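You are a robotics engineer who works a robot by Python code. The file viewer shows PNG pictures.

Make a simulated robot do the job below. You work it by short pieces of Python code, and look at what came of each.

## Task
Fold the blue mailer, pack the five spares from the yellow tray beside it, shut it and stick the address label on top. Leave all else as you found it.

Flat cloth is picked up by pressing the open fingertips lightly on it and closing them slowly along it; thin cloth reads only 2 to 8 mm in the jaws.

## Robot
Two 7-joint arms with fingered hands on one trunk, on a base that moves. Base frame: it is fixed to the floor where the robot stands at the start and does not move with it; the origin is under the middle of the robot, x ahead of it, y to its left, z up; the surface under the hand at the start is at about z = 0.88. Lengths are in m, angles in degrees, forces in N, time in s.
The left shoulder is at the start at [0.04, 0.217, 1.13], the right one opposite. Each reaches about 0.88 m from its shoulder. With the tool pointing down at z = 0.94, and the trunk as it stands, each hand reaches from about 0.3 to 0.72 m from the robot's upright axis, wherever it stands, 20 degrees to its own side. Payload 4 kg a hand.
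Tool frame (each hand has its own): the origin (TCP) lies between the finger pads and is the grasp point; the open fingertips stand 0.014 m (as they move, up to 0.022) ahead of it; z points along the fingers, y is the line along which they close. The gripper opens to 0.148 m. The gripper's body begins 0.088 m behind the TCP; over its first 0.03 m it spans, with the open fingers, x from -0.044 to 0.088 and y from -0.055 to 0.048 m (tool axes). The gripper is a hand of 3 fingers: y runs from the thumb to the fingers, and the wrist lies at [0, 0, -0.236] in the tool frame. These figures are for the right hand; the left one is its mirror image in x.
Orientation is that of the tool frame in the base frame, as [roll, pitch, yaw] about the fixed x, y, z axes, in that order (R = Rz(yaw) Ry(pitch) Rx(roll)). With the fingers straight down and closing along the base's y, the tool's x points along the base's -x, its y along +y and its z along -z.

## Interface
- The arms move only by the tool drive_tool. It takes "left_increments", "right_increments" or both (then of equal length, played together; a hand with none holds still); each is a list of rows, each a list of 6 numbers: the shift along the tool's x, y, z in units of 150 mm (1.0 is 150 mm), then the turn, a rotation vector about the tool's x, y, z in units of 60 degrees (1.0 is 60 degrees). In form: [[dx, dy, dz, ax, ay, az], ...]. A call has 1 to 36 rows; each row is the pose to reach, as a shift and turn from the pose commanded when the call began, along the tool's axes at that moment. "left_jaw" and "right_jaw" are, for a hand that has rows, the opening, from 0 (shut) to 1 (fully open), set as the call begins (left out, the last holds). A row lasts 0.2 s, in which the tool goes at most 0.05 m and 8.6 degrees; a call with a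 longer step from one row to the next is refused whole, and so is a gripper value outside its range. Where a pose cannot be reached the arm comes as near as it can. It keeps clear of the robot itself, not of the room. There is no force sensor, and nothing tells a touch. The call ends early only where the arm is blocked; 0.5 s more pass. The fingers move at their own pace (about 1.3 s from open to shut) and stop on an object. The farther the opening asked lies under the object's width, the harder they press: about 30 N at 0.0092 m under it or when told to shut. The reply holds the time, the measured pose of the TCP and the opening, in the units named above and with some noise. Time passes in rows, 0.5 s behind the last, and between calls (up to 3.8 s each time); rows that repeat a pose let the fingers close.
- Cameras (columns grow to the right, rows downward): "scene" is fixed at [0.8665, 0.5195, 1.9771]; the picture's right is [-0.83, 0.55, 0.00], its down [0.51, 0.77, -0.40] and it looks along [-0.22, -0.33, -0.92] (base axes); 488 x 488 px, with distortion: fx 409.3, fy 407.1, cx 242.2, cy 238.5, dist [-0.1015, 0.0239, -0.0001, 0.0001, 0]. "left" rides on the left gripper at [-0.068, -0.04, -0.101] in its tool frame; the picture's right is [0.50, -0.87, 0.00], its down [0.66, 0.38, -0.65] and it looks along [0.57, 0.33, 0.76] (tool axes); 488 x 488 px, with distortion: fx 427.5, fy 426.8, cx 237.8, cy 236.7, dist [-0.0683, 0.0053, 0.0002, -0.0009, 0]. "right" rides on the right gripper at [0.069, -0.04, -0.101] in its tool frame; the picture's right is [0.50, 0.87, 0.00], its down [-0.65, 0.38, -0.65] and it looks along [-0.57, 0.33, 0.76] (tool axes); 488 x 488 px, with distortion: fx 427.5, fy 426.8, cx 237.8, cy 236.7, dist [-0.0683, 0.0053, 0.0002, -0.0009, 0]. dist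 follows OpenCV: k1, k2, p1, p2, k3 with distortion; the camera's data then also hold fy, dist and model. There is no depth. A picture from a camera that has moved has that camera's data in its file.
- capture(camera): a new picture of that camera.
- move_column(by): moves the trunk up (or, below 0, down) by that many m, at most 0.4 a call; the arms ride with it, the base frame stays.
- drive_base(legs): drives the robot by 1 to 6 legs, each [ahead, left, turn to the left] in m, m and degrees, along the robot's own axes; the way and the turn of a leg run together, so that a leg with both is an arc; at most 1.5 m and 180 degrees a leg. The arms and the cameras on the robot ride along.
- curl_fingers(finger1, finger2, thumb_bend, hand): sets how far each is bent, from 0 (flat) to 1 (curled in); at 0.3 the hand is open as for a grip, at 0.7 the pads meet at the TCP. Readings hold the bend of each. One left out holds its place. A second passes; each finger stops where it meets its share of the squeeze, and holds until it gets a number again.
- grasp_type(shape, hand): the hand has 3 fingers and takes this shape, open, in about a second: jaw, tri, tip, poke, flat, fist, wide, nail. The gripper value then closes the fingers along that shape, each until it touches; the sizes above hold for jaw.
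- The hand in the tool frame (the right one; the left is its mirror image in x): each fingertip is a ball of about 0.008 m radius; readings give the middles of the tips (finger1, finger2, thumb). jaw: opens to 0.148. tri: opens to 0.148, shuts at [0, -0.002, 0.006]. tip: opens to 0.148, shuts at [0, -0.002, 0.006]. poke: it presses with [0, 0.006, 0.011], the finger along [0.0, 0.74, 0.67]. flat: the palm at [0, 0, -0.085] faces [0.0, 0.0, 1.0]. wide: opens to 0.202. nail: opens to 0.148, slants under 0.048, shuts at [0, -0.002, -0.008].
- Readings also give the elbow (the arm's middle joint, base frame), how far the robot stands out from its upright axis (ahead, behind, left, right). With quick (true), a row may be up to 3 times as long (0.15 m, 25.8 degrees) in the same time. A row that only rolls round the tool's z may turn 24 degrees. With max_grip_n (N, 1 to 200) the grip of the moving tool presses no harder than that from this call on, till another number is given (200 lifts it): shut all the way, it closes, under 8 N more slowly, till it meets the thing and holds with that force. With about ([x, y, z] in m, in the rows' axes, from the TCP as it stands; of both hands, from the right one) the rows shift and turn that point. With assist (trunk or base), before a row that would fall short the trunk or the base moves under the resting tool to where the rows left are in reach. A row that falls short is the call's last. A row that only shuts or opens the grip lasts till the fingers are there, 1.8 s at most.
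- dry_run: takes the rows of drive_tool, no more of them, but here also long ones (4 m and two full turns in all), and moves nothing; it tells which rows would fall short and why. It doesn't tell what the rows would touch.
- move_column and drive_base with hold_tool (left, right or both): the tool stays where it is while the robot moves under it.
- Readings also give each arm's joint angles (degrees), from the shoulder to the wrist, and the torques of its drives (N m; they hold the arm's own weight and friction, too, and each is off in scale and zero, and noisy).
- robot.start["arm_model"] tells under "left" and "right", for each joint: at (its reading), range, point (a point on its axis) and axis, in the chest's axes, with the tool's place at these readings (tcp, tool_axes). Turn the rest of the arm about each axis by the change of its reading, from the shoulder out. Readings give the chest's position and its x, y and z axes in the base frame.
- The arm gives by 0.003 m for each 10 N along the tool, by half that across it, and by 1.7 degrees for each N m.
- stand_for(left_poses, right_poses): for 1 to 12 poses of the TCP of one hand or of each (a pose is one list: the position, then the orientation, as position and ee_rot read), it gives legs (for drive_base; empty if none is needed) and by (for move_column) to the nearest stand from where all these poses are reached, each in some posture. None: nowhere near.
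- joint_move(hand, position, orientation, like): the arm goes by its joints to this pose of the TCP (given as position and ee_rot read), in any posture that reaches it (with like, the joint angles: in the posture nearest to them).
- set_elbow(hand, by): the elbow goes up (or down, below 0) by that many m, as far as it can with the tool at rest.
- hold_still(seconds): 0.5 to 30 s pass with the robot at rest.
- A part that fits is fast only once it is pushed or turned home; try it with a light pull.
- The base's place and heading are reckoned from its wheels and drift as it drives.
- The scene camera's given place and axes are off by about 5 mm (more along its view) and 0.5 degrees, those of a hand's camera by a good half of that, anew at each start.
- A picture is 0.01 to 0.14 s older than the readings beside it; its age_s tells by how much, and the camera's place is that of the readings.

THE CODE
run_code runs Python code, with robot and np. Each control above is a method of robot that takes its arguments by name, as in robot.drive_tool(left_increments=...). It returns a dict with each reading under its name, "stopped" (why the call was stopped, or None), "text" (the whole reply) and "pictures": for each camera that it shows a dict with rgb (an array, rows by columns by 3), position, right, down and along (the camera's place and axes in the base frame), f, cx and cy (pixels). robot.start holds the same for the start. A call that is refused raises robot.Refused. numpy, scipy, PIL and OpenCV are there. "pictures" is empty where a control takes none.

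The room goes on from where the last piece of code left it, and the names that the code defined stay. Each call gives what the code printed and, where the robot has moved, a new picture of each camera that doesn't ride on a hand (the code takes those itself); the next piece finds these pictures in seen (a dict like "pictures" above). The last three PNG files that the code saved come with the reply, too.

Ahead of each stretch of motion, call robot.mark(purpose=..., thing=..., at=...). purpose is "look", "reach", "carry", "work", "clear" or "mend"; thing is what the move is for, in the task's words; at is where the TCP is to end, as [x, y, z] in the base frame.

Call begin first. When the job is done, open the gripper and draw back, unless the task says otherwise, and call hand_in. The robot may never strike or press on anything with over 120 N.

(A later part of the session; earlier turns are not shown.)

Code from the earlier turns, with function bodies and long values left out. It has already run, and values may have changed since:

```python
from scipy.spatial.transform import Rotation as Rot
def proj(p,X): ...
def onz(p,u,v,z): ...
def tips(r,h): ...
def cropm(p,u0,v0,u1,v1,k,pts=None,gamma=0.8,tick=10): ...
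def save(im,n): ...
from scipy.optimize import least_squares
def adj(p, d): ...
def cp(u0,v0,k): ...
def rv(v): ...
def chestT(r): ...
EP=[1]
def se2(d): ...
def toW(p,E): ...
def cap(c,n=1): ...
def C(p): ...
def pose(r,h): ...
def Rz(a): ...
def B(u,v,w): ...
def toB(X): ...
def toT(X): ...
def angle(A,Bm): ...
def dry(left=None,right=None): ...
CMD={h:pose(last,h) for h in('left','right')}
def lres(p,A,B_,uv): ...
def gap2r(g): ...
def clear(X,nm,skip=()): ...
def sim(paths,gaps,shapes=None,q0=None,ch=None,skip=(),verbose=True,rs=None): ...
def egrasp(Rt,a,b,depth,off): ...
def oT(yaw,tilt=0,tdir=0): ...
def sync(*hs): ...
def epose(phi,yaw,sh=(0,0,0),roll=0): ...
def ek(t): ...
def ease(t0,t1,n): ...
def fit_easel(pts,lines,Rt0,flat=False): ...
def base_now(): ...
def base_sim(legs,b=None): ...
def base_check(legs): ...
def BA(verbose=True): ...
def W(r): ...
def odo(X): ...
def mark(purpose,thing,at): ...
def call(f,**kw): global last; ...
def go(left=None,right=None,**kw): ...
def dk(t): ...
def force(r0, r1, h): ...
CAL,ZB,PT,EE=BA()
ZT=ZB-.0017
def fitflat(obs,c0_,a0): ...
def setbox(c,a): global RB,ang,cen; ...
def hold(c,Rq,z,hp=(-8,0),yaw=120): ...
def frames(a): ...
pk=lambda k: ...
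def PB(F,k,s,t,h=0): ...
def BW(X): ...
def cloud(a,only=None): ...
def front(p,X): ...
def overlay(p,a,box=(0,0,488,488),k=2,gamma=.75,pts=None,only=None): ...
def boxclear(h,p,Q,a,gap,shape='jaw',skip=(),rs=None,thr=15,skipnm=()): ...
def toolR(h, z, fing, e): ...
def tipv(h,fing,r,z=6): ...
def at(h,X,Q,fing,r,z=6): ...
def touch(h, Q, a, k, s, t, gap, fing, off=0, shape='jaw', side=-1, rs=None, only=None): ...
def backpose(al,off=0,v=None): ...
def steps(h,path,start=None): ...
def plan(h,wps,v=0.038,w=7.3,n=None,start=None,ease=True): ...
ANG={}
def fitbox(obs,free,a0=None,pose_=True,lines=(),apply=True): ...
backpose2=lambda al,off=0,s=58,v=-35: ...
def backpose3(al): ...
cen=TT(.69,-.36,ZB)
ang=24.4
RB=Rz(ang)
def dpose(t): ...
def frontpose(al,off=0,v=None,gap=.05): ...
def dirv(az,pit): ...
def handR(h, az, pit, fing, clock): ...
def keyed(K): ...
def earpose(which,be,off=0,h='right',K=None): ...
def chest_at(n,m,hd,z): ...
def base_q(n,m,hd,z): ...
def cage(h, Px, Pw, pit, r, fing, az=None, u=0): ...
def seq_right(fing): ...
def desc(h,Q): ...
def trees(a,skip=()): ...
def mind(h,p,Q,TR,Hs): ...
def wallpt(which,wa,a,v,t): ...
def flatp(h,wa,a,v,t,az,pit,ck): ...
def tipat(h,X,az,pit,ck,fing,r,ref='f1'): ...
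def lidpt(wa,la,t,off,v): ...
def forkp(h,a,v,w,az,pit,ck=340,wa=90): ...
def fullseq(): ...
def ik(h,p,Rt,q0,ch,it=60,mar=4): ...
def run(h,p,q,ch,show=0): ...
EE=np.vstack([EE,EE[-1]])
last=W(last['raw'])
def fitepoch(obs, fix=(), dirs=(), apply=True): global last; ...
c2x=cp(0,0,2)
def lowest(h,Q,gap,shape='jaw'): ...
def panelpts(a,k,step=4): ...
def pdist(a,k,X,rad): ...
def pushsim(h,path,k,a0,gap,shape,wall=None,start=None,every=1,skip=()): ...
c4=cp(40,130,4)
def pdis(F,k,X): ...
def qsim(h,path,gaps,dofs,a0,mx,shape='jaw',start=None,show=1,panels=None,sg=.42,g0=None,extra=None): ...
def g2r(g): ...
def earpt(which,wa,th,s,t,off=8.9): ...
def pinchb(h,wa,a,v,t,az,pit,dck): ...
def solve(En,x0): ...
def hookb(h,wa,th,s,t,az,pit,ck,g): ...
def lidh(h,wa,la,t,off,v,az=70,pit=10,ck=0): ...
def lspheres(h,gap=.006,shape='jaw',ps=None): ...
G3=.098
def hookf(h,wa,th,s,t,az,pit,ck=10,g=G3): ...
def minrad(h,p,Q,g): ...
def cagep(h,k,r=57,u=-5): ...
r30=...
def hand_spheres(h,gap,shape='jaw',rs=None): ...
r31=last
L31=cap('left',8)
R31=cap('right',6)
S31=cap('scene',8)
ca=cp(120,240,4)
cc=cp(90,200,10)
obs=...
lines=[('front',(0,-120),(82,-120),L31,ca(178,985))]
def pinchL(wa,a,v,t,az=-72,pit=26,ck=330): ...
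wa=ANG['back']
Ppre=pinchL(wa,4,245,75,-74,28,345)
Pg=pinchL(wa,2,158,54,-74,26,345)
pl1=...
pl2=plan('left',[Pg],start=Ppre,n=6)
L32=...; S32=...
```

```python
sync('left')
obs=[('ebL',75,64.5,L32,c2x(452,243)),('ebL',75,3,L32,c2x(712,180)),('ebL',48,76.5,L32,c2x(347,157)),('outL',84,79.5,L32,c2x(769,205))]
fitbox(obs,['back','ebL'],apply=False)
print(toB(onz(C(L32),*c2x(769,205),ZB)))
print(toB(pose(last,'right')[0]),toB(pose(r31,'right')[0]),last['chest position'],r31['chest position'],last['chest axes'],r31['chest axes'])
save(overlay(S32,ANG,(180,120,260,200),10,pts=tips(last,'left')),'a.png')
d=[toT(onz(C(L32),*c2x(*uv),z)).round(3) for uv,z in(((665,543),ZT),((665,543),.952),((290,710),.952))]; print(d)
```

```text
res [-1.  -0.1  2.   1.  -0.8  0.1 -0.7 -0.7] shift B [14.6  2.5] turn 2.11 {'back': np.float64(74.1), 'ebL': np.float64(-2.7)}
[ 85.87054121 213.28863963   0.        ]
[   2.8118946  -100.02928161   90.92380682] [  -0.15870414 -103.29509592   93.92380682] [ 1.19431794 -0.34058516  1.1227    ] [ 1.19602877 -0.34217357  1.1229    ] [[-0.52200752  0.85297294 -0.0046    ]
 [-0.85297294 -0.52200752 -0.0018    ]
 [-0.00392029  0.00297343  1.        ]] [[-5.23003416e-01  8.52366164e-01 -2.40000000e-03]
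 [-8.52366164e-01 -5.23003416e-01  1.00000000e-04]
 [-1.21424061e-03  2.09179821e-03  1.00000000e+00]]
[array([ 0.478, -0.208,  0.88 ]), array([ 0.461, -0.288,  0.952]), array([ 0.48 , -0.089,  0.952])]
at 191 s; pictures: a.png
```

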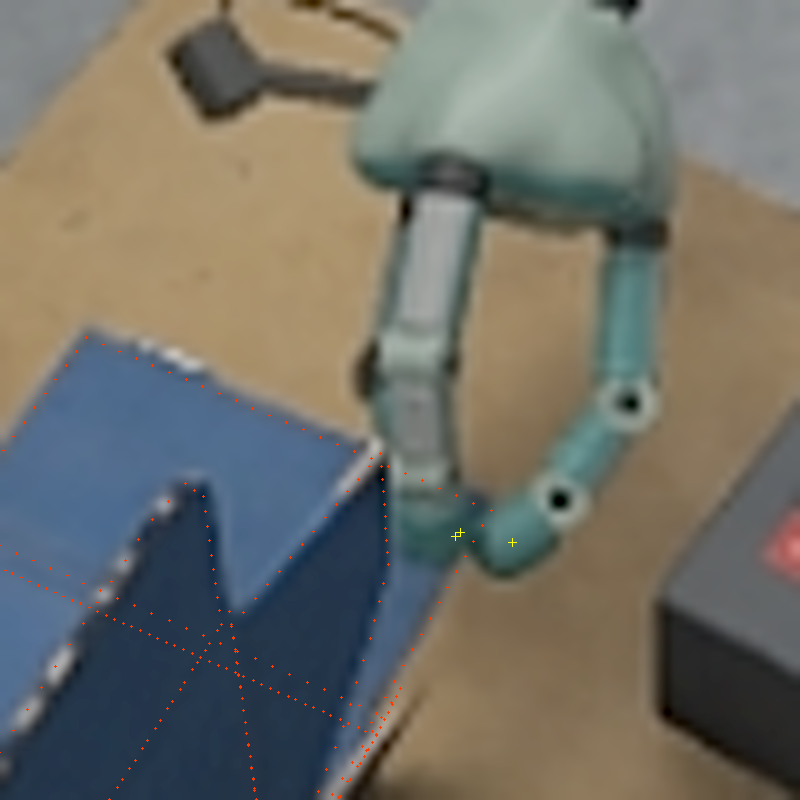

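```python
ANG.update(back=74,ebL=-2.5)
dL=RB@np.array([6,5,0])/1000
def offp(P,d): return P[0]+d,P[1]
Pg=pinchL(74,0,156,54,-70,26,345)
pl2=plan('left',[offp(pinchL(74,0,205,62,-70,28,345),dL),offp(Pg,dL)],n=6)
print([boxclear('left',*offp(p,-dL),ANG,.042,thr=15) for p in pl2]); sim({'left':[offp(p,-dL) for p in pl2]},{'left':.042})
mark('mend','left back ear of the mailer, to hold the back wall upright',pl2[-1][0])
r=go(left=pl2,left_jaw=.21)
L33=cap('left',2); save(overlay(L33,ANG,k=2),'b.png'); print(r['left_fingertips'])
```

```text
['', '', 'ebL:6f1tip', 'ebL:-0f1tip dustL:13f1', 'ebL:-0f1tip dustL:7f1', 'back:10f1tip ebL:0f1tip dustL:5f1']
left 6 rows err 0.0000 q [ 62.  59. -60.  72. -67.  78. 127.] elb [ 0.41 -0.64  1.04] wr [ 0.39 -0.36  1.04]
   l-disp 14 f2@2 | l-table 23 th@5
left B [ 99.5 159.8  52.3] err [-0.9 -1.2  0.4] ang 0.2 gap 0.0419 q [ 64.  59. -62.  70. -66.  79. 126.] elbT [ 0.41 -0.64  1.04]
[[-0.0261, 0.0145, 0.0066], [0.0254, 0.0144, 0.0063], [0.0009, -0.0285, 0.006]]
at 193 s; pictures: scene, b.png
```

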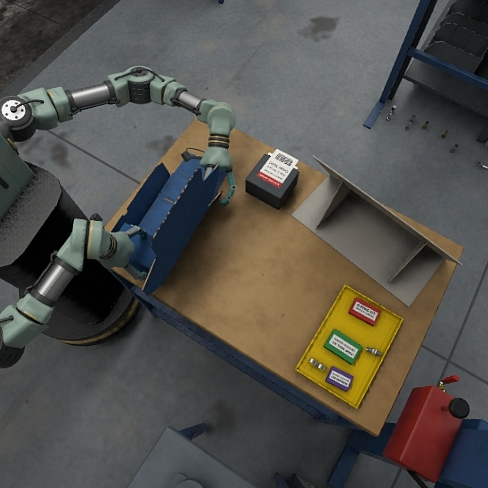

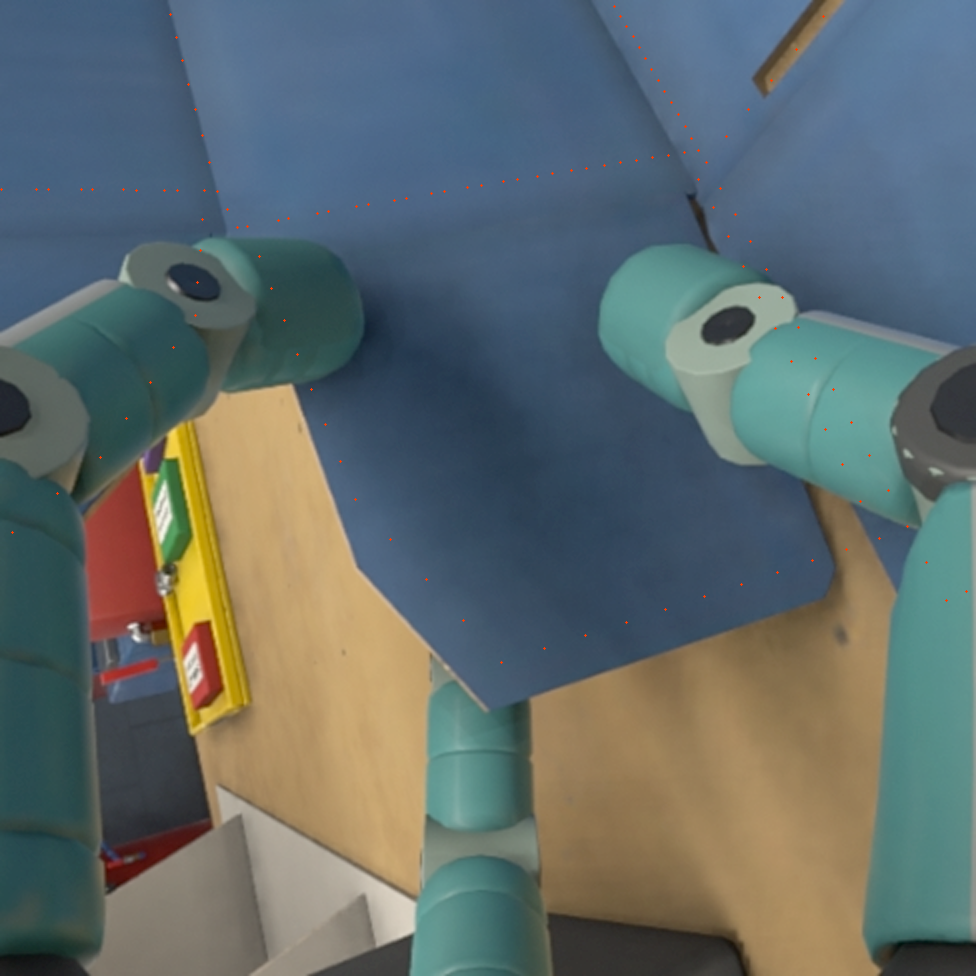

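```python
r=go(left=[offp(pinchL(74,1,156,54,-70,26,345),dL)],left_jaw=0,max_grip_n=10); print(r['left_fingertips'])
S34=cap('scene',4); L34=cap('left',3); R34=cap('right',3); r34=last
print(toB(tips(last,'right')).round(1),force(r30,last,'right'))
save(overlay(L34,ANG,k=2),'a.png'); save(overlay(R34,ANG,k=2,only=['outR','topR','inR','back','dustR','front']),'b.png'); save(overlay(S34,ANG,(40,130,290,380),4,pts=np.vstack([tips(last,'left'),tips(last,'right')])),'c.png')
```

```text
left B [ 97.4 160.1  51.5] err [-2.  -0.9 -0.7] ang 0.2 gap 0.0219 q [ 64.  59. -61.  71. -66.  79. 126.] elbT [ 0.41 -0.63  1.04]
[[-0.0204, 0.0112, 0.0064], [0.0169, 0.0098, 0.0064], [0.0, -0.0171, 0.0058]]
[[   4.   -42.6   99.7]
 [  51.4 -127.9   79.1]
 [ -46.9 -125.3   77.2]] [1.8 6.  3.6]
at 194 s; pictures: scene, a.png, b.png, c.png
```

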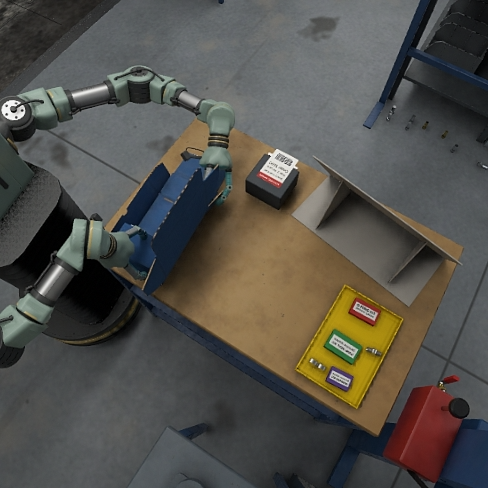

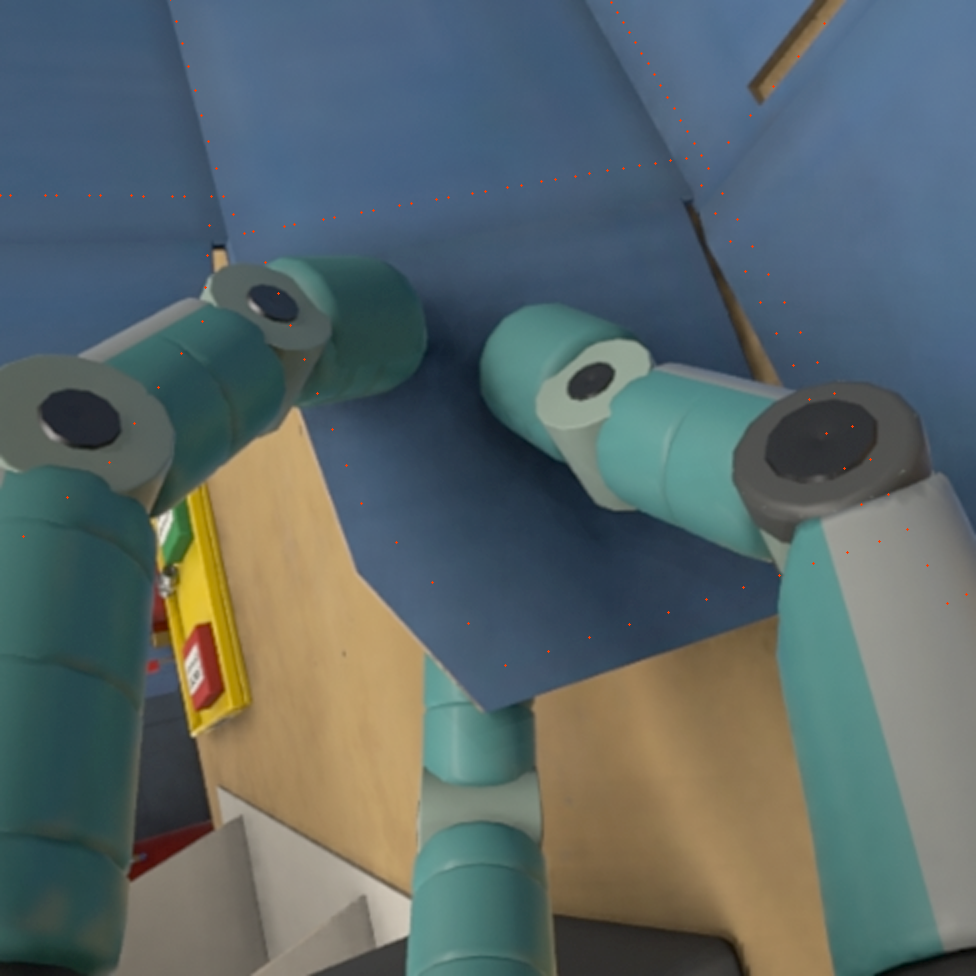

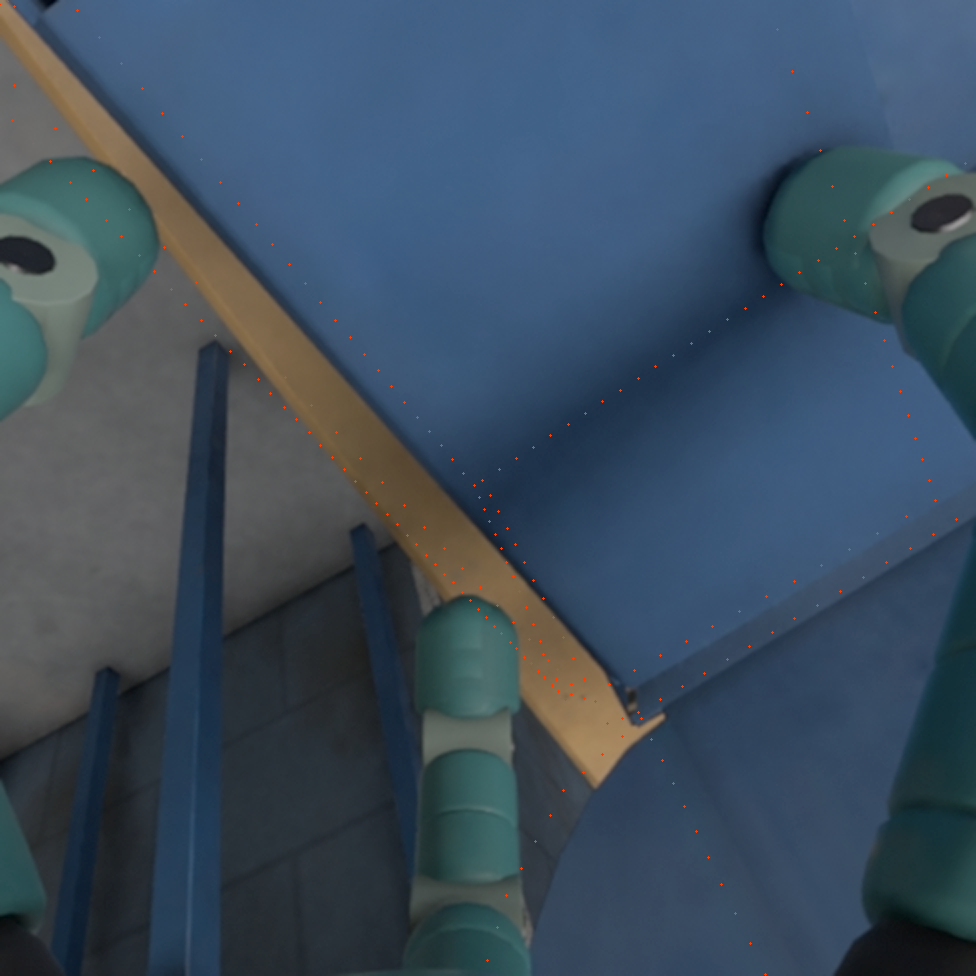

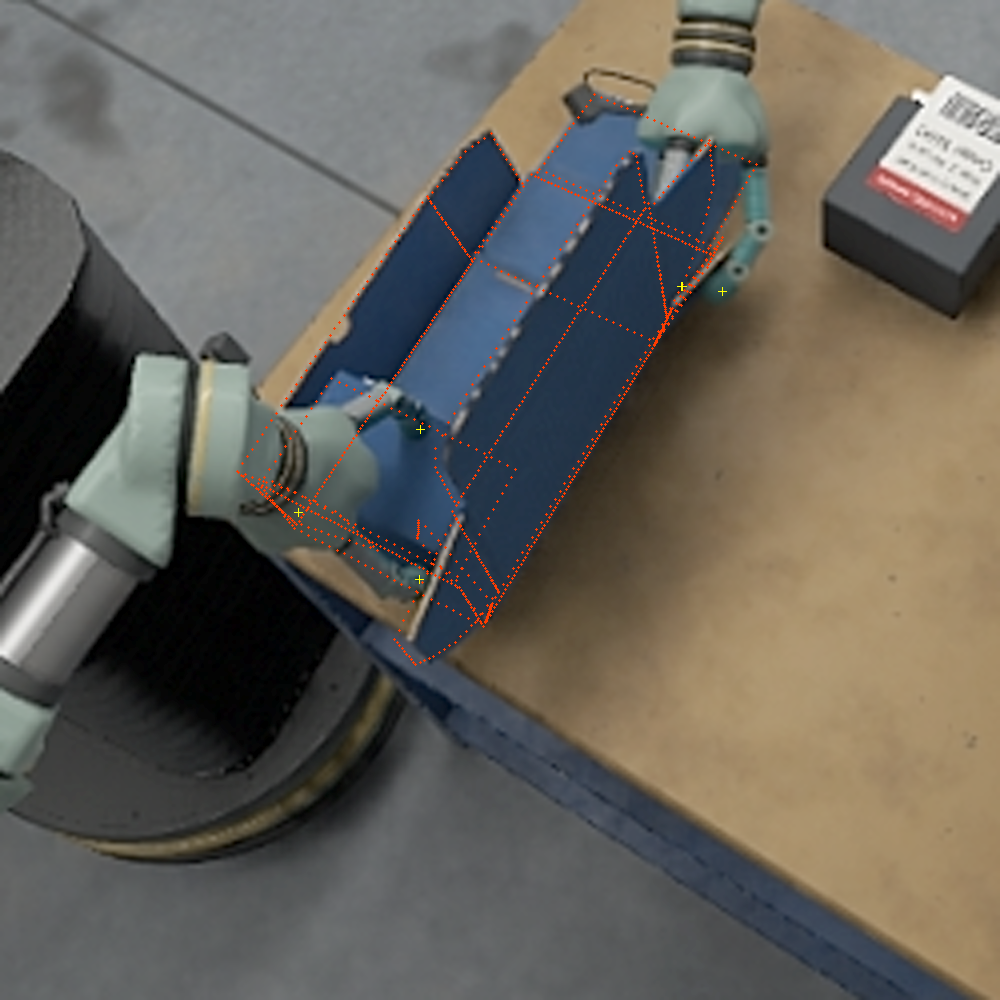

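```python
obs=[('base',59,116.5,L34,c2x(755,95)),('back',0,120,L34,c2x(690,200)),('lid',0,112,L34,c2x(217,245)),('ebL',75,64.5,L34,c2x(485,712)),('ebL',48,76.5,L34,c2x(357,573)),
     ('lid',0,-112,R34,c2x(664,715)),('back',82,-120,R34,c2x(636,724)),('dustR',74,122,S34,c4(412,641)),('dustL',74,122,S34,c4(711,141)),('efL',75,64.5,S34,c4(489,131)),('efL',75,3,S34,c4(519,180)),('front',82.5,-15,S34,c4(330,342)),('front',82.5,15,S34,c4(348,317)),('base',-59,116.5,S34,c4(498,270))]
fitbox(obs,['back','lid','ebL','front'])
print(toB(tips(last,'right')).round(1),toB(pose(last,'left')[0]),toB(CMD['left'][0]),toB(CMD['right'][0]),toB(pose(last,'right')[0]),desc('right',CMD['right'][1]),desc('right',pose(last,'right')[1]))
print(robot.dry_run(right_increments=[[0,0,0,0,0,0]])['text'], tips(last['raw'],'right').round(4))
save(overlay(R34,dict(ANG,inR=84,outR=92),k=2,only=['outR','topR','inR','back','dustR','front']),'b.png')
```

```text
res [ 1.5  1.   1.   0.7  3.1  0.8 -1.5  0.4 -0.  -5.   2.1  0.3  0.4  1.1
 -0.9 -1.1  2.  -1.2  1.3 -0.1  2.6  0.5 -0.9  0.1  0.5 -2.2  1.   1.1] shift B [6.4 4.5] turn 0.29 {'back': np.float64(74.3), 'lid': np.float64(15.3), 'ebL': np.float64(-12.7), 'front': np.float64(71.4)}
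box T [ 0.7395 -0.3406  0.8821] yaw T 95.48
[[  -2.7  -47.1   99.7]
 [  44.3 -132.6   79.1]
 [ -54.  -129.5   77.2]] [ 91.77639283 155.10828077  51.52380682] [ 93.78912774 156.02931137  52.18376894] [  -7.14340944 -107.75292351   93.92380682] [  -4.2546009  -104.67643441   91.22380682] (85, 74, {'th': 236, 'f1': 356, 'f2': 116}) (83, 76, {'th': 234, 'f1': 354, 'f2': 114})
every row is in reach
right fingertips at the last pose, as now bent (base frame): [[0.894, 0.006, 0.976], [0.945, 0.089, 0.958], [0.991, 0.002, 0.956]] [[0.8901 0.008  0.9818]
 [0.9414 0.091  0.9611]
 [0.9871 0.0039 0.9593]]
at 194 s; pictures: scene, b.png
```

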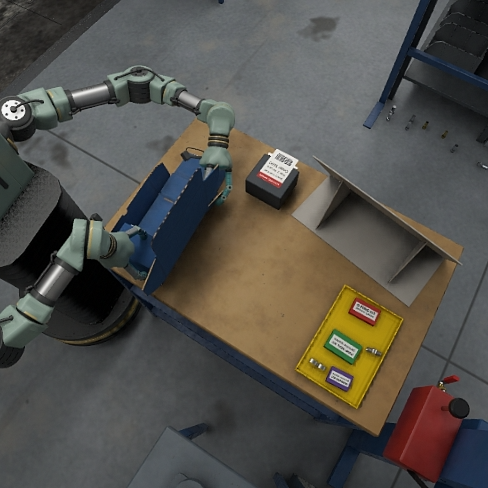

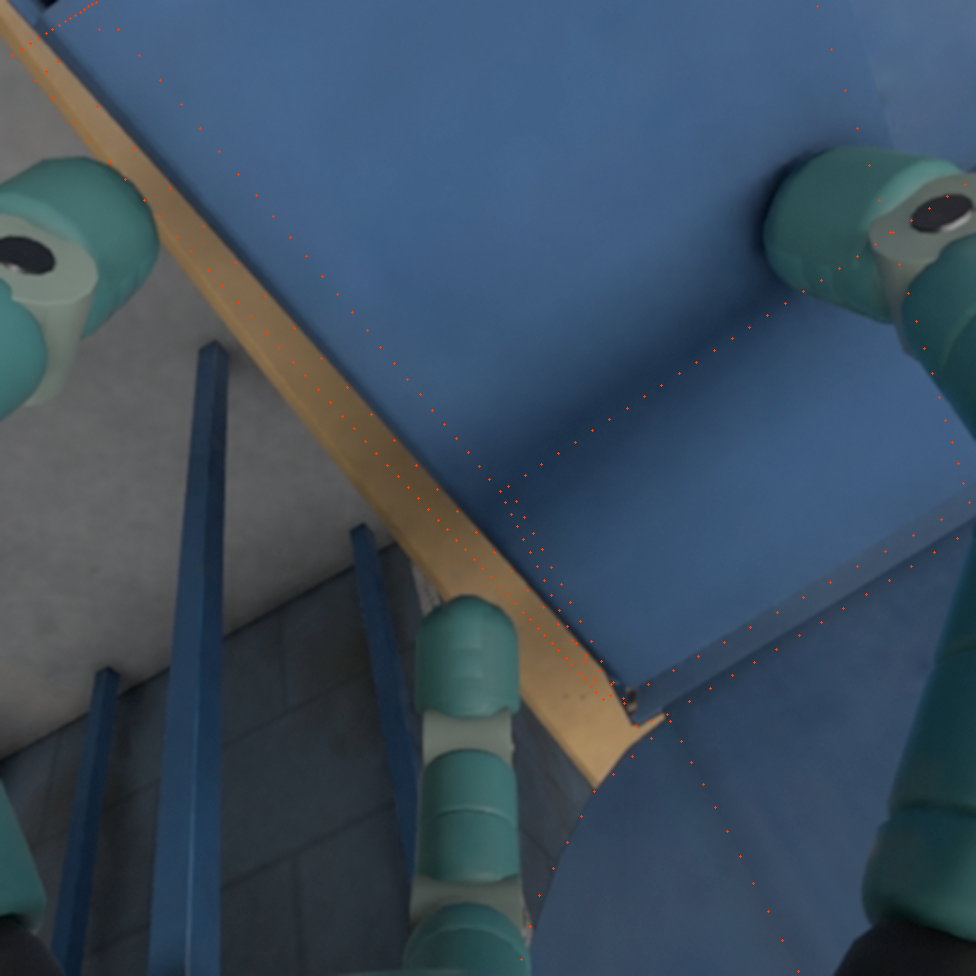

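```python
def joint_fit(obs,free,a0=None,lines=(),sE=(6,6,.6),apply=True):
    # blank pose, hinge angles and odometry drift together
    global last
    a0=dict(ANG if a0 is None else a0); c_,an=cen.copy(),ang; e0=EE[EP[0]].copy(); o=np.array(odo(cen)); Rz0,t0=se2(e0)
    def getE(x):
        th=e0[2]+np.radians(x[5]); t=c_+[x[3]/1000,x[4]/1000,0]-rv([0,0,th])@o; return np.array([t[0],t[1],th])
    def mk(x): a=dict(a0); a.update({k:x[6+i] for i,k in enumerate(free)}); return a
    def f(x):
        F=frames(mk(x)); Rq=Rz(an+x[2]); cc=c_+[x[0]/1000,x[1]/1000,0]; w=lambda k,s,t: cc+Rq@PB(F,k,s,t,-.8)/1000; E=getE(x)
        Cx=lambda p: C(p) if p['cam']=='scene' or p['ep']!=EP[0] else toW(adj(p,CAL[p['cam']]),E); sg=lambda p: .7 if p['cam']=='scene' else 2.5
        r=[(proj(Cx(p),w(k,s,t))-uv)/sg(p) for k,s,t,p,uv in obs]+[[lres(Cx(p),w(k,*a_),w(k,*b_),uv)/sg(p)] for k,a_,b_,p,uv in lines]
        return np.concatenate(r+[x[:3]*.02,x[3:6]/sE,(x[6:]-[a0.get(k,0) for k in free])*.02])
    s=least_squares(f,[0]*6+[a0.get(k,0) for k in free],loss='soft_l1'); a=mk(s.x); n=2*len(obs)+len(lines)
    print('res',f(s.x)[:n].round(1),'shift',(RB.T@[s.x[0],s.x[1],0]).round(1)[:2],'turn %.2f'%s.x[2],'drift',(RB.T@[s.x[3],s.x[4],0]).round(1)[:2],'%.2f'%s.x[5],{k:round(float(a[k]),1) for k in free})
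    if apply:
        E=getE(s.x); R1,t1=se2(E)
        for h in CMD: CMD[h]=(R1@Rz0.T@(CMD[h][0]-t0)+t1,R1@Rz0.T@CMD[h][1])
        EE[EP[0]]=E; last=W(last['raw']); setbox(c_+[s.x[0]/1000,s.x[1]/1000,0],an+s.x[2]); ANG.update(a)
    return a
import re
def getcmd(h):
    t=robot.dry_run(**{h+'_increments':[[0]*6]})['text']; Y=np.array(eval(re.search(h+r' fingertips.*?: (\[\[.*?\]\])',t).group(1))); Rz_,tt=se2(EE[EP[0]]); Y=Y@Rz_.T+tt
    X=tips(last,h); p,Q=pose(last,h)
    dR=Rot.align_vectors(Y-Y.mean(0),X-X.mean(0))[0].as_matrix() if np.linalg.norm(X[0]-X[1])>.06 else np.eye(3)
    CMD[h]=(Y.mean(0)+dR@(p-X.mean(0)),dR@Q); print(h,'cmd-meas',((CMD[h][0]-p)@RB*1000).round(1),'%.1f'%angle(CMD[h][1],Q))
obs2=obs+[('ebL',75,64.5,L32,c2x(452,243)),('ebL',48,76.5,L32,c2x(347,157)),('outL',84,79.5,L32,c2x(769,205)),('inL',80,73,S32,c4(757,162)),('inL',80,-73,S32,c4(594,90))]
joint_fit(obs2,['back','lid','ebL','front'],dict(ANG,ebL=-3,front=75))
getcmd('right'); print(toB(tips(last,'right')).round(1),toB(tips(last,'left')).round(1))
F=frames(ANG); o,e1,e2,n=F['ebL']; X=toB(tips(last,'left'))-o; print(np.c_[X@e1,X@e2,X@n].round(1))
```

```text
res [ 0.3  0.6  0.1  0.4  1.2  0.3  1.   0.1  0.1 -3.1  0.4 -0.  -0.3  0.3
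 -0.4 -0.3  2.6 -1.2  0.8  0.2  0.9  0.4 -1.5  1.   0.4 -2.4 -1.2  1.4
 -1.2  1.2 -0.3 -0.6 -0.1 -1.3 -0.2 -0.7 -0.   0.9] shift [-4.8 -1.8] turn 0.34 drift [-4.6 -1.9] 0.60 {'back': 74.3, 'lid': 12.6, 'ebL': -6.7, 'front': 76.0}
box T [ 0.7417 -0.3452  0.8821] yaw T 95.82
right cmd-meas [-3.6 -2.2 -4. ] 1.6
[[  -2.3  -47.3   99.7]
 [  45.  -132.5   79.1]
 [ -53.2 -129.9   77.2]] [[ 90.4 138.5  68.8]
 [110.2 158.5  44.2]
 [ 79.9 151.4  38.1]]
[[ 17.4  69.2  10.2]
 [ 40.3  50.9 -13. ]
 [ 30.   36.8  13.5]]
at 194 s; pictures: scene
```

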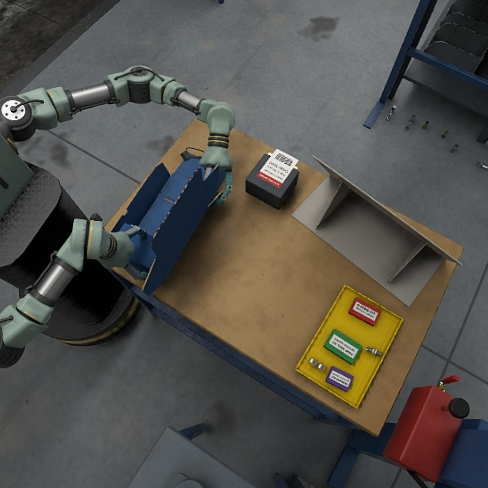

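```python
def rotabout(P,X,axis,deg,d=(0,0,0)):
    R_=rv(RB@np.array(axis,float)*np.radians(deg)); c=BW(X); return c+R_@(P[0]-c)+RB@np.array(d)/1000,R_@P[1]
pR=plan('right',[cagep('right',(-9.5,70,62,88)),cagep('right',(-9.5,56,46,90))],w=6.5); print(len(pR))
Lc=CMD['left']; pL=[Lc]*4+[rotabout(Lc,(79.5,0,0),(0,1,0),-d,(-2*d/16,0,-1.5*d/16)) for d in ease(0,16,6)]
print(toB(pL[-1][0]),desc('left',pL[-1][1]))
if dry(left=pL,right=pR):
    mark('mend','back wall of the mailer',pL[-1][0])
    r=go(left=pL,right=pR); print(r['left_fingertips'])
    S35=cap('scene',4); L35=cap('left',3); R35=cap('right',3); r35=last
    a=dict(ANG,back=90,inR=68,outR=89,ebR=89)
    save(overlay(L35,a,k=2),'a.png'); save(overlay(R35,a,k=2,only=['outR','topR','inR','back','dustR','front']),'b.png'); save(overlay(S35,a,(40,130,290,380),4),'c.png')
```

```text
7
[ 76.34247998 156.30382438  52.45483186] (-64, 20, {'th': 151, 'f1': 31, 'f2': 271})
DRY: ok
left B [ 75.3 155.   53.2] err [-1.  -1.3  0.8] ang 0.5 gap 0.0022 q [ 53.  64. -54.  81. -58.  66. 116.] elbT [ 0.4  -0.68  1.03]
right B [  -4.3 -115.9   79.9] err [ 0.7  0.3 -0.2] ang 1.0 gap 0.0977 q [ 74.  29. -64. 105. 116. -80.  66.] elbT [ 1.28 -0.4   1.04]
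[[-0.0081, 0.0041, 0.0062], [0.0115, 0.007, 0.0046], [-0.0001, -0.0051, 0.0054]]
at 197 s; pictures: scene, a.png, b.png, c.png
```

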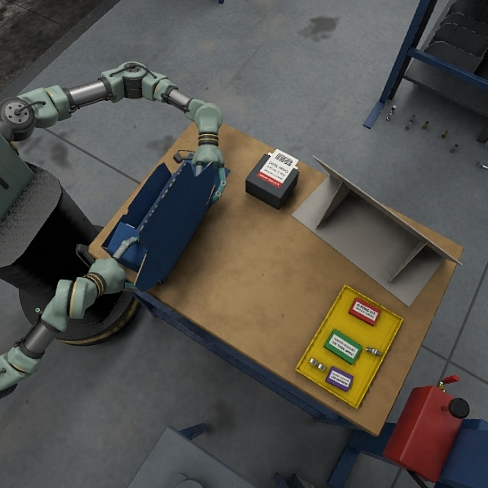

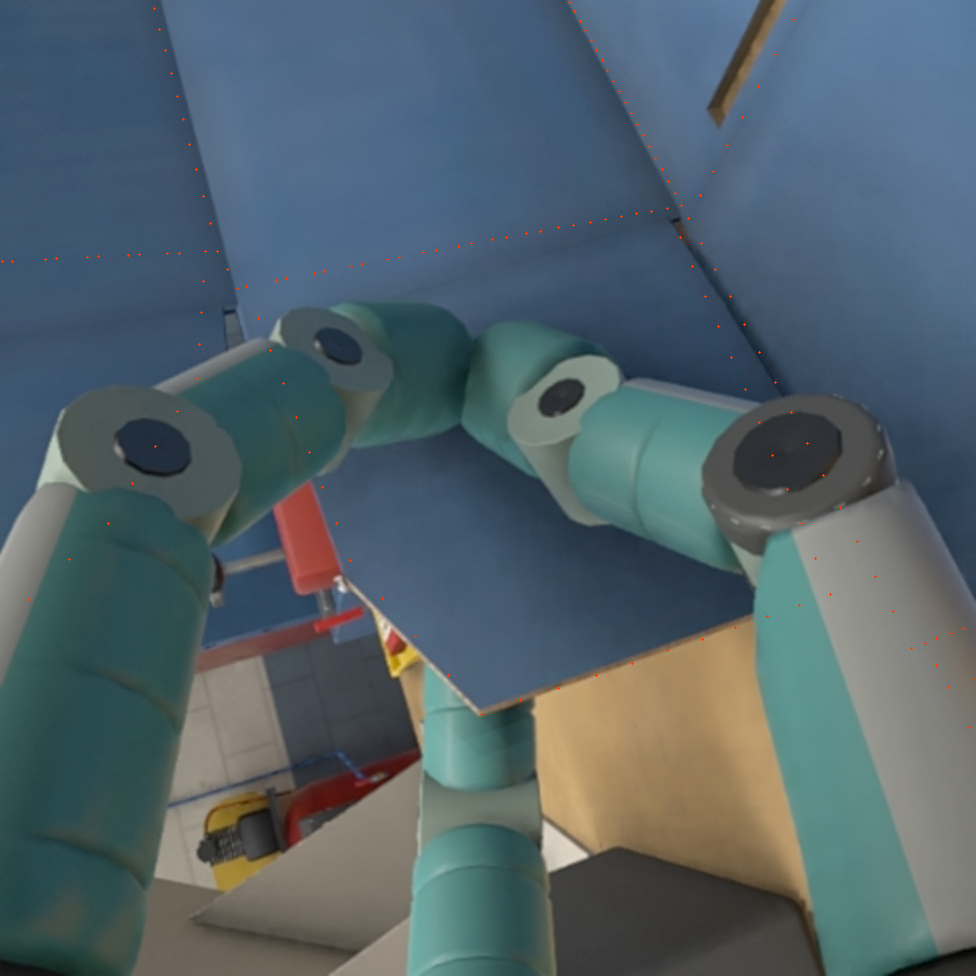

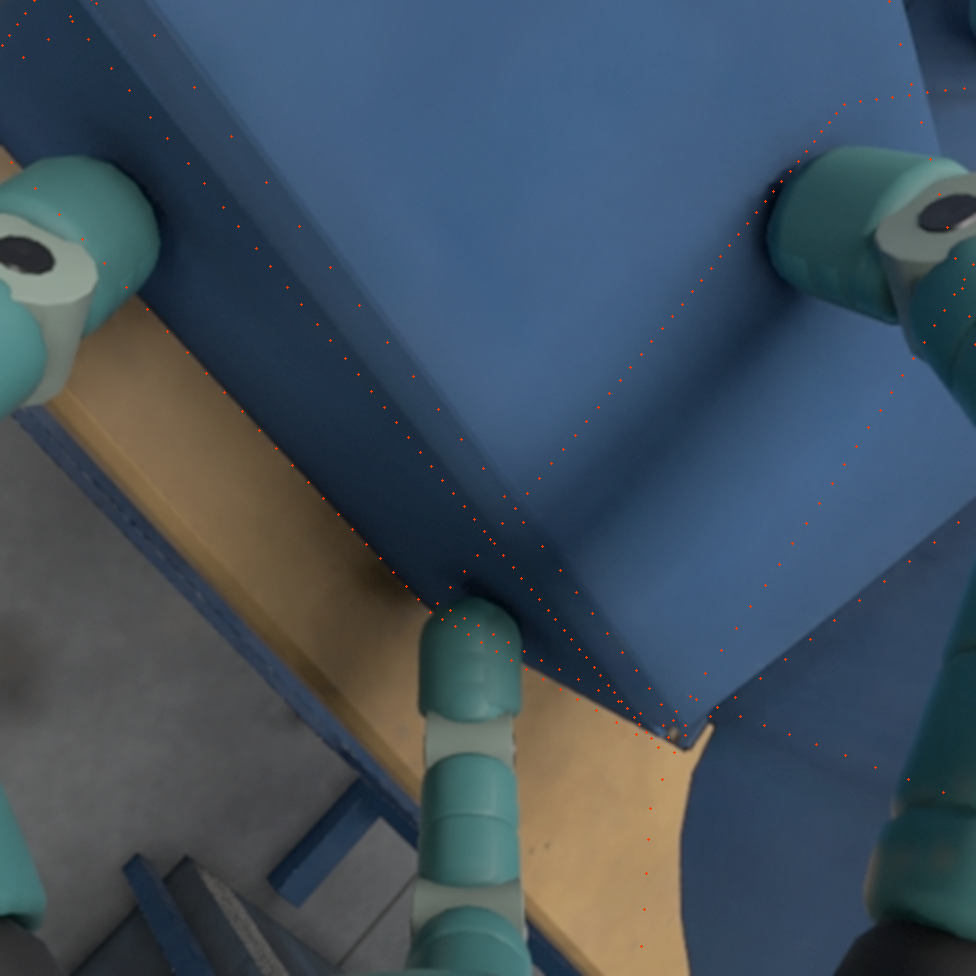

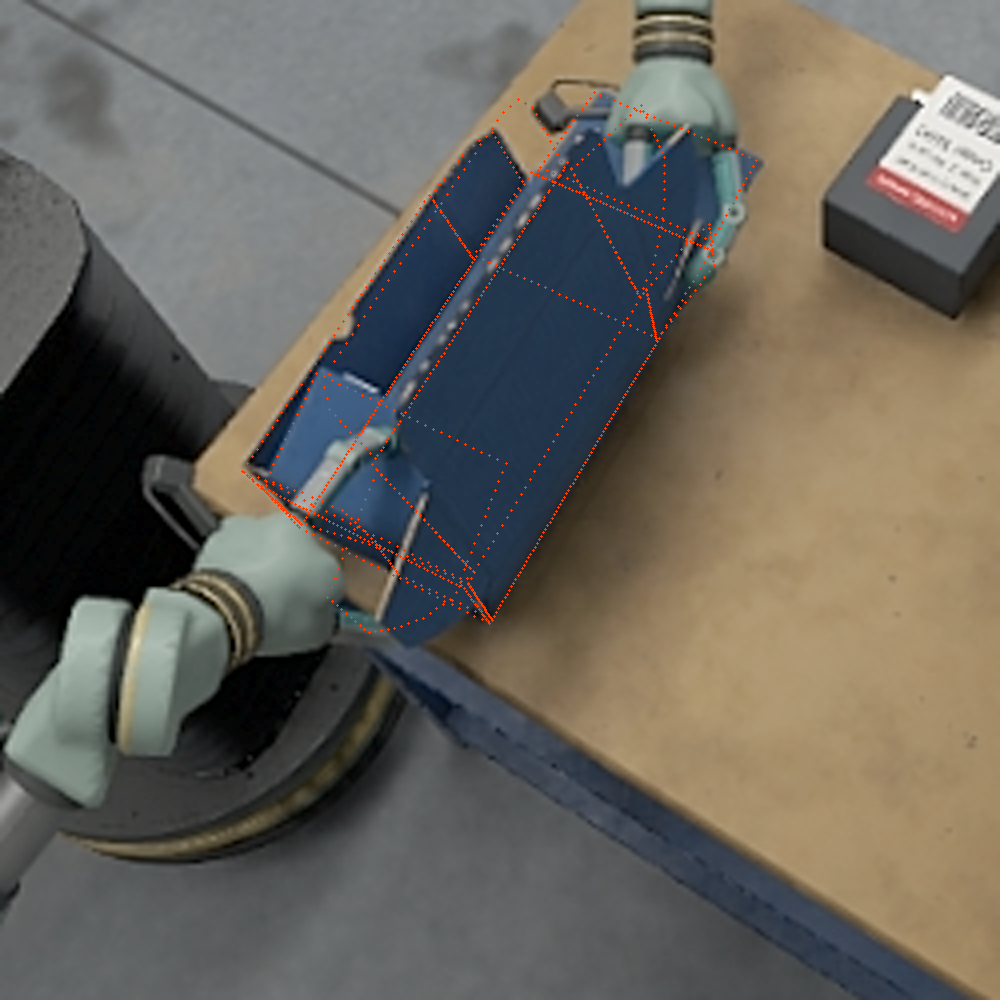

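```python
obs=[('base',59,116.5,L35,c2x(714,117)),('back',0,120,L35,c2x(676,220)),('lid',0,112,L35,c2x(229,312)),('ebL',75,64.5,L35,c2x(481,714)),('ebL',48,76.5,L35,c2x(343,578)),
     ('lid',0,-112,R35,c2x(711,724)),('dustR',74,122,S35,c4(380,623)),('dustL',74,122,S35,c4(686,127)),('efL',75,64.5,S35,c4(494,130)),('efL',75,3,S35,c4(524,180)),('front',82.5,-15,S35,c4(332,342)),('front',82.5,15,S35,c4(351,317)),('inL',80,73,S35,c4(762,162)),('inR',80,-73,S35,c4(321,368)),('efR',0,80.5,S35,c4(248,467))]
lines=[('outR',(0,-79),(0,79),R35,c2x(140,296)),('outR',(0,-79),(0,79),R35,c2x(400,580))]
joint_fit(obs,['back','lid','ebL','front','inR'],dict(ANG,back=80,ebL=20,inR=68,outR=89),lines=lines,sE=(1,1,.1))
print(toB(tips(last,'right')).round(1))
```

```text
res [ 0.4  0.6  0.3 -0.2  1.4 -0.4  0.4  0.2  1.8 -1.1  0.1  0.5 -0.5 -0.4
  2.6 -0.9  0.8  0.3  0.6  0.2 -1.   0.4  0.7 -2.9 -0.4 -0.3 -0.1  1.
 -0.8  1.4 -0.   0. ] shift [1.1 1.3] turn -0.46 drift [-0.2  0. ] 0.01 {'back': 80.6, 'lid': 11.9, 'ebL': 7.4, 'front': 76.5, 'inR': 70.3}
box T [ 0.7402 -0.3442  0.8821] yaw T 95.36
[[  -5.3  -72.7  116.6]
 [  45.7 -133.9   55.2]
 [ -54.  -134.1   56.3]]
at 197 s; pictures: none, as the robot has not moved
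```

```python
def cagel(h,k,lean,u=-5,r=57): P=cagep(h,k,r,u); return rotabout(P,toB(P[0]),(0,1,0),-lean)
Lc=CMD['left']; pL=[rotabout(Lc,(79.5,0,0),(0,1,0),-d,(-3*d/6,0,-.5*d/6)) for d in ease(0,6,4)]
pR=[CMD['right']]*2+plan('right',[cagel('right',(-10,54,58,90),2),cagel('right',(-10,52,68,90),4)],w=6); print(len(pR))
a=dict(ANG,back=87); print(boxclear('right',*cagel('right',(-10,45,84,90),8),a,G3,skip=('outR','topR','inR'),thr=25), toB(pR[-1][0]+pR[-1][1]@tipv('right','f1',57)))
if dry(left=pL,right=pR):
    mark('work','right inner wall of the mailer',pR[-1][0])
    r=go(left=pL,right=pR); print(r['right_fingertips'],toB(tips(last,'right')).round(1))
    S36=cap('scene',4); L36=cap('left',3); R36=cap('right',3); r36=last
    a=dict(ANG,back=87,inR=101,outR=89,ebR=89)
    save(overlay(L36,a,k=2),'a.png'); save(overlay(R36,a,k=2,only=['outR','topR','inR','back','dustR','front']),'b.png'); save(overlay(S36,a,(40,130,290,380),4),'c.png')
```

```text
8
efR:7th ebR:16f2 [ -6.10141794 -53.72578043  83.99040138]
DRY: ok
left B [ 63.7 153.4  52.5] err [-1.6 -2.2  1.5] ang 0.5 gap 0.002 q [ 48.  66. -50.  84. -54.  61. 109.] elbT [ 0.4  -0.7   1.02]
right B [  -4.  -107.6   73.9] err [1.  1.2 5.7] ang 1.7 gap 0.0976 q [ 88.  20. -78. 102. 117. -93.  80.] elbT [ 1.22 -0.38  1.12]
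[[0.05, 0.0284, 0.005], [-0.0486, 0.0289, 0.0063], [0.0, -0.057, 0.0061]] [[  -6.1  -52.9   92.3]
 [  46.5 -130.    60.4]
 [ -51.9 -131.7   53.7]]
at 199 s; pictures: scene, a.png, b.png, c.png
```

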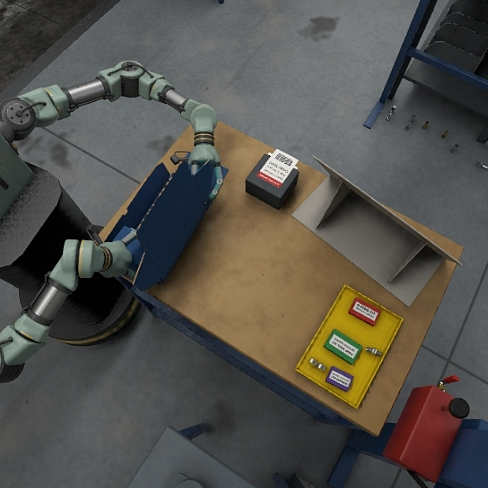

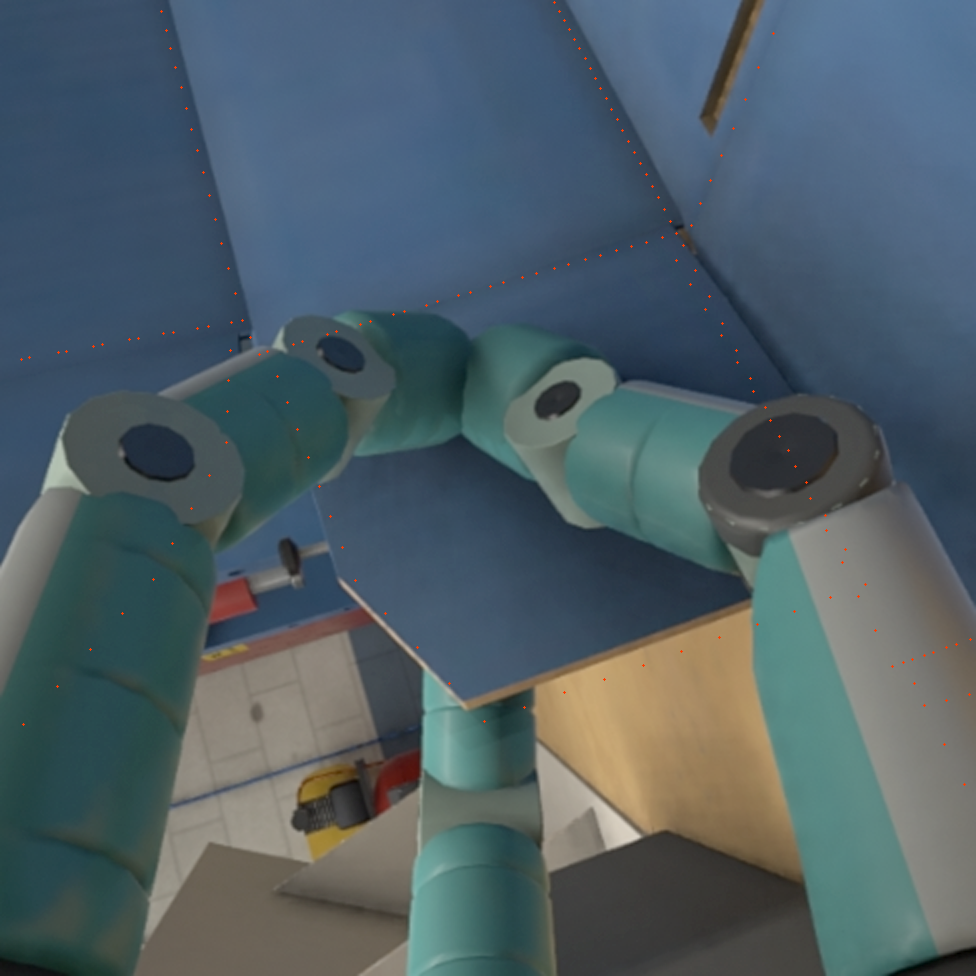

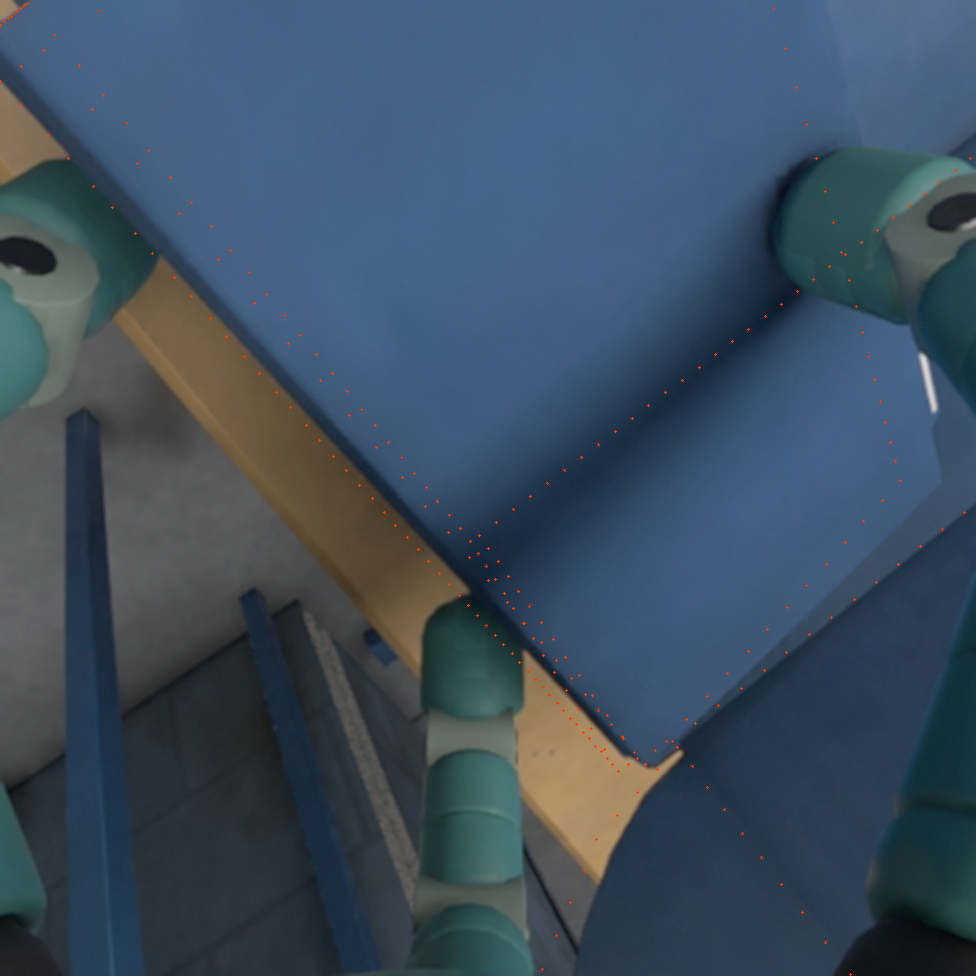

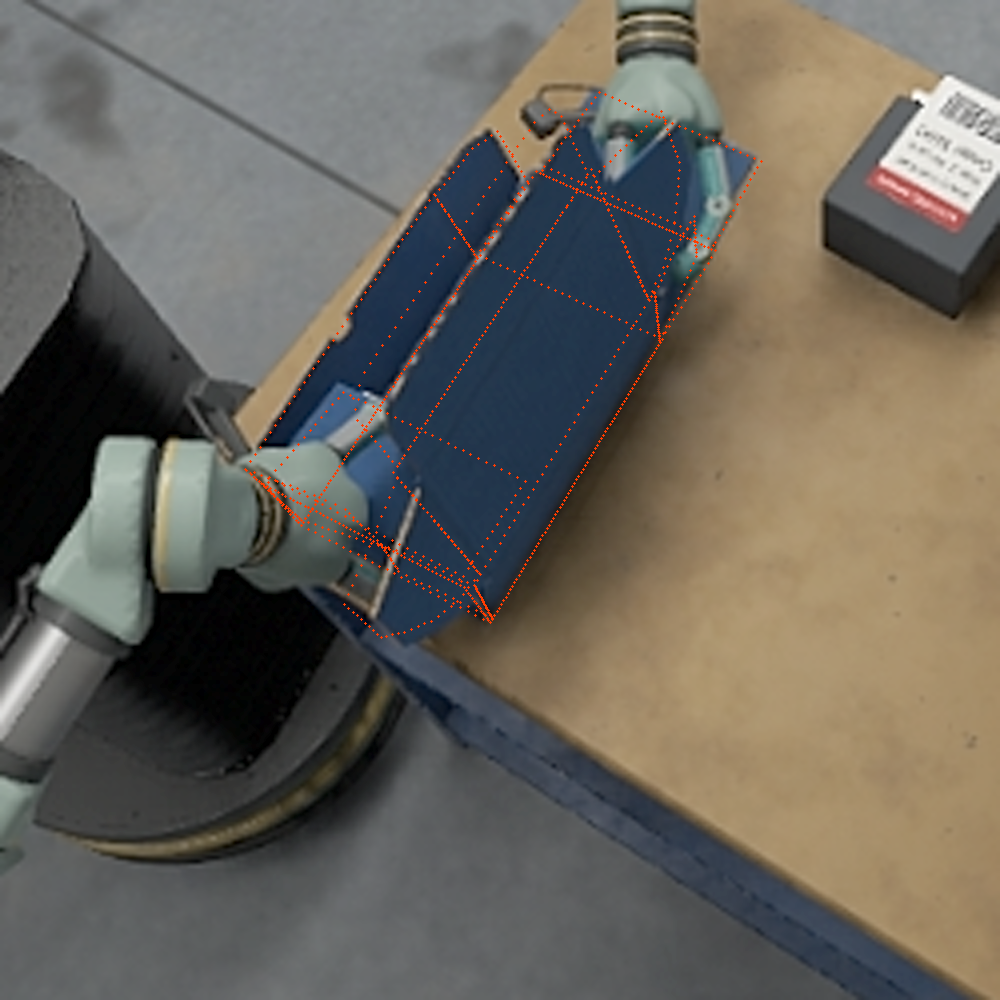

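```python
obs=[('base',59,116.5,L36,c2x(706,125)),('back',0,120,L36,c2x(680,228)),('lid',0,112,L36,c2x(244,338)),('ebL',75,64.5,L36,c2x(467,705)),('ebL',48,76.5,L36,c2x(339,580)),
     ('lid',0,-112,R36,c2x(682,751)),('dustR',74,122,S36,c4(370,618)),('dustL',74,122,S36,c4(672,121)),('efL',75,64.5,S36,c4(490,129)),('efL',75,3,S36,c4(519,180)),('front',82.5,-15,S36,c4(332,341)),('front',82.5,15,S36,c4(350,316)),('inL',80,73,S36,c4(754,158)),('inR',80,-73,S36,c4(337,382)),('inR',80,73,R36,c2x(941,482))]
joint_fit(obs,['back','lid','ebL','front','inR','outR'],dict(ANG,back=86,ebL=15,inR=95,outR=90),sE=(1,1,.1))
def tipsB(h,P,rs,z=6): return np.array([toB(P[0]+P[1]@tipv(h,f,r,z)) for f,r in zip(('f1','f2','th'),rs)]).round(1)
def rclear(h,P,a,rs,skip=(),thr=14): return boxclear(h,*P,a,.05,'jaw',skip,list(rs),thr)
Pm=pose(last,'right'); piv=toB(tips(last,'right')[0]); print(piv)
for psi in(0,8,16,22,27):
    P=rotabout(Pm,piv,(0,0,1),-psi); print(psi,toB(P[0]).round(),tipsB('right',P,(57,57,92)).tolist(),rclear('right',P,ANG,(57,57,92),skip=('inR',)))
print(tipsB('right',P,(57,40,72)).tolist(),rclear('right',P,ANG,(57,40,72),skip=('inR',)),desc('right',P[1]))
```

```text
res [ 0.6  0.3  0.3 -0.7  1.7 -0.3  0.4  0.   1.5 -1.8  0.4  0.3 -0.4 -0.5
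  2.1 -1.   0.5  0.7  0.  -0.  -1.5  1.6  0.4 -1.8 -0.1  0.   0.5  0.5
  0.2  0.1] shift [-2.7 -0.9] turn 0.69 drift [-0.3 -0.3] 0.01 {'back': 81.1, 'lid': 14.1, 'ebL': 16.1, 'front': 78.5, 'inR': 94.1, 'outR': 90.7}
box T [ 0.7414 -0.3468  0.8821] yaw T 96.05
[ -4.34386846 -52.24758685  92.26848672]
0 [  -3. -107.   74.] [[-3.9, -52.3, 91.2], [47.4, -130.8, 60.3], [-80.9, -146.5, 44.8]] outR:-1f2tip topR:9f2
8 [ -10. -107.   74.] [[-3.9, -52.4, 91.2], [36.0, -137.3, 60.3], [-93.3, -134.9, 44.8]] front:7thtip efR:6thtip outR:5f2tip topR:12th
16 [ -18. -105.   74.] [[-3.9, -52.4, 91.2], [23.8, -142.0, 60.3], [-103.9, -121.7, 44.8]] front:1th efR:0th outR:7th topR:10th
22 [ -23. -104.   74.] [[-3.9, -52.5, 91.2], [14.2, -144.5, 60.3], [-110.6, -111.0, 44.8]] front:-3th efR:-1th outR:10th topR:13th
27 [ -28. -102.   74.] [[-3.9, -52.5, 91.2], [6.1, -145.8, 60.3], [-115.3, -101.5, 44.8]] front:2th efR:5th outR:14f2tip
[[-3.9, -52.5, 91.2], [-3.6, -132.0, 62.8], [-96.0, -101.1, 49.9]] front:-6th efR:1th outR:0f2tip topR:11f2 (54, 66, {'th': 231, 'f1': 351, 'f2': 111})
at 199 s; pictures: none, as the robot has not moved
```

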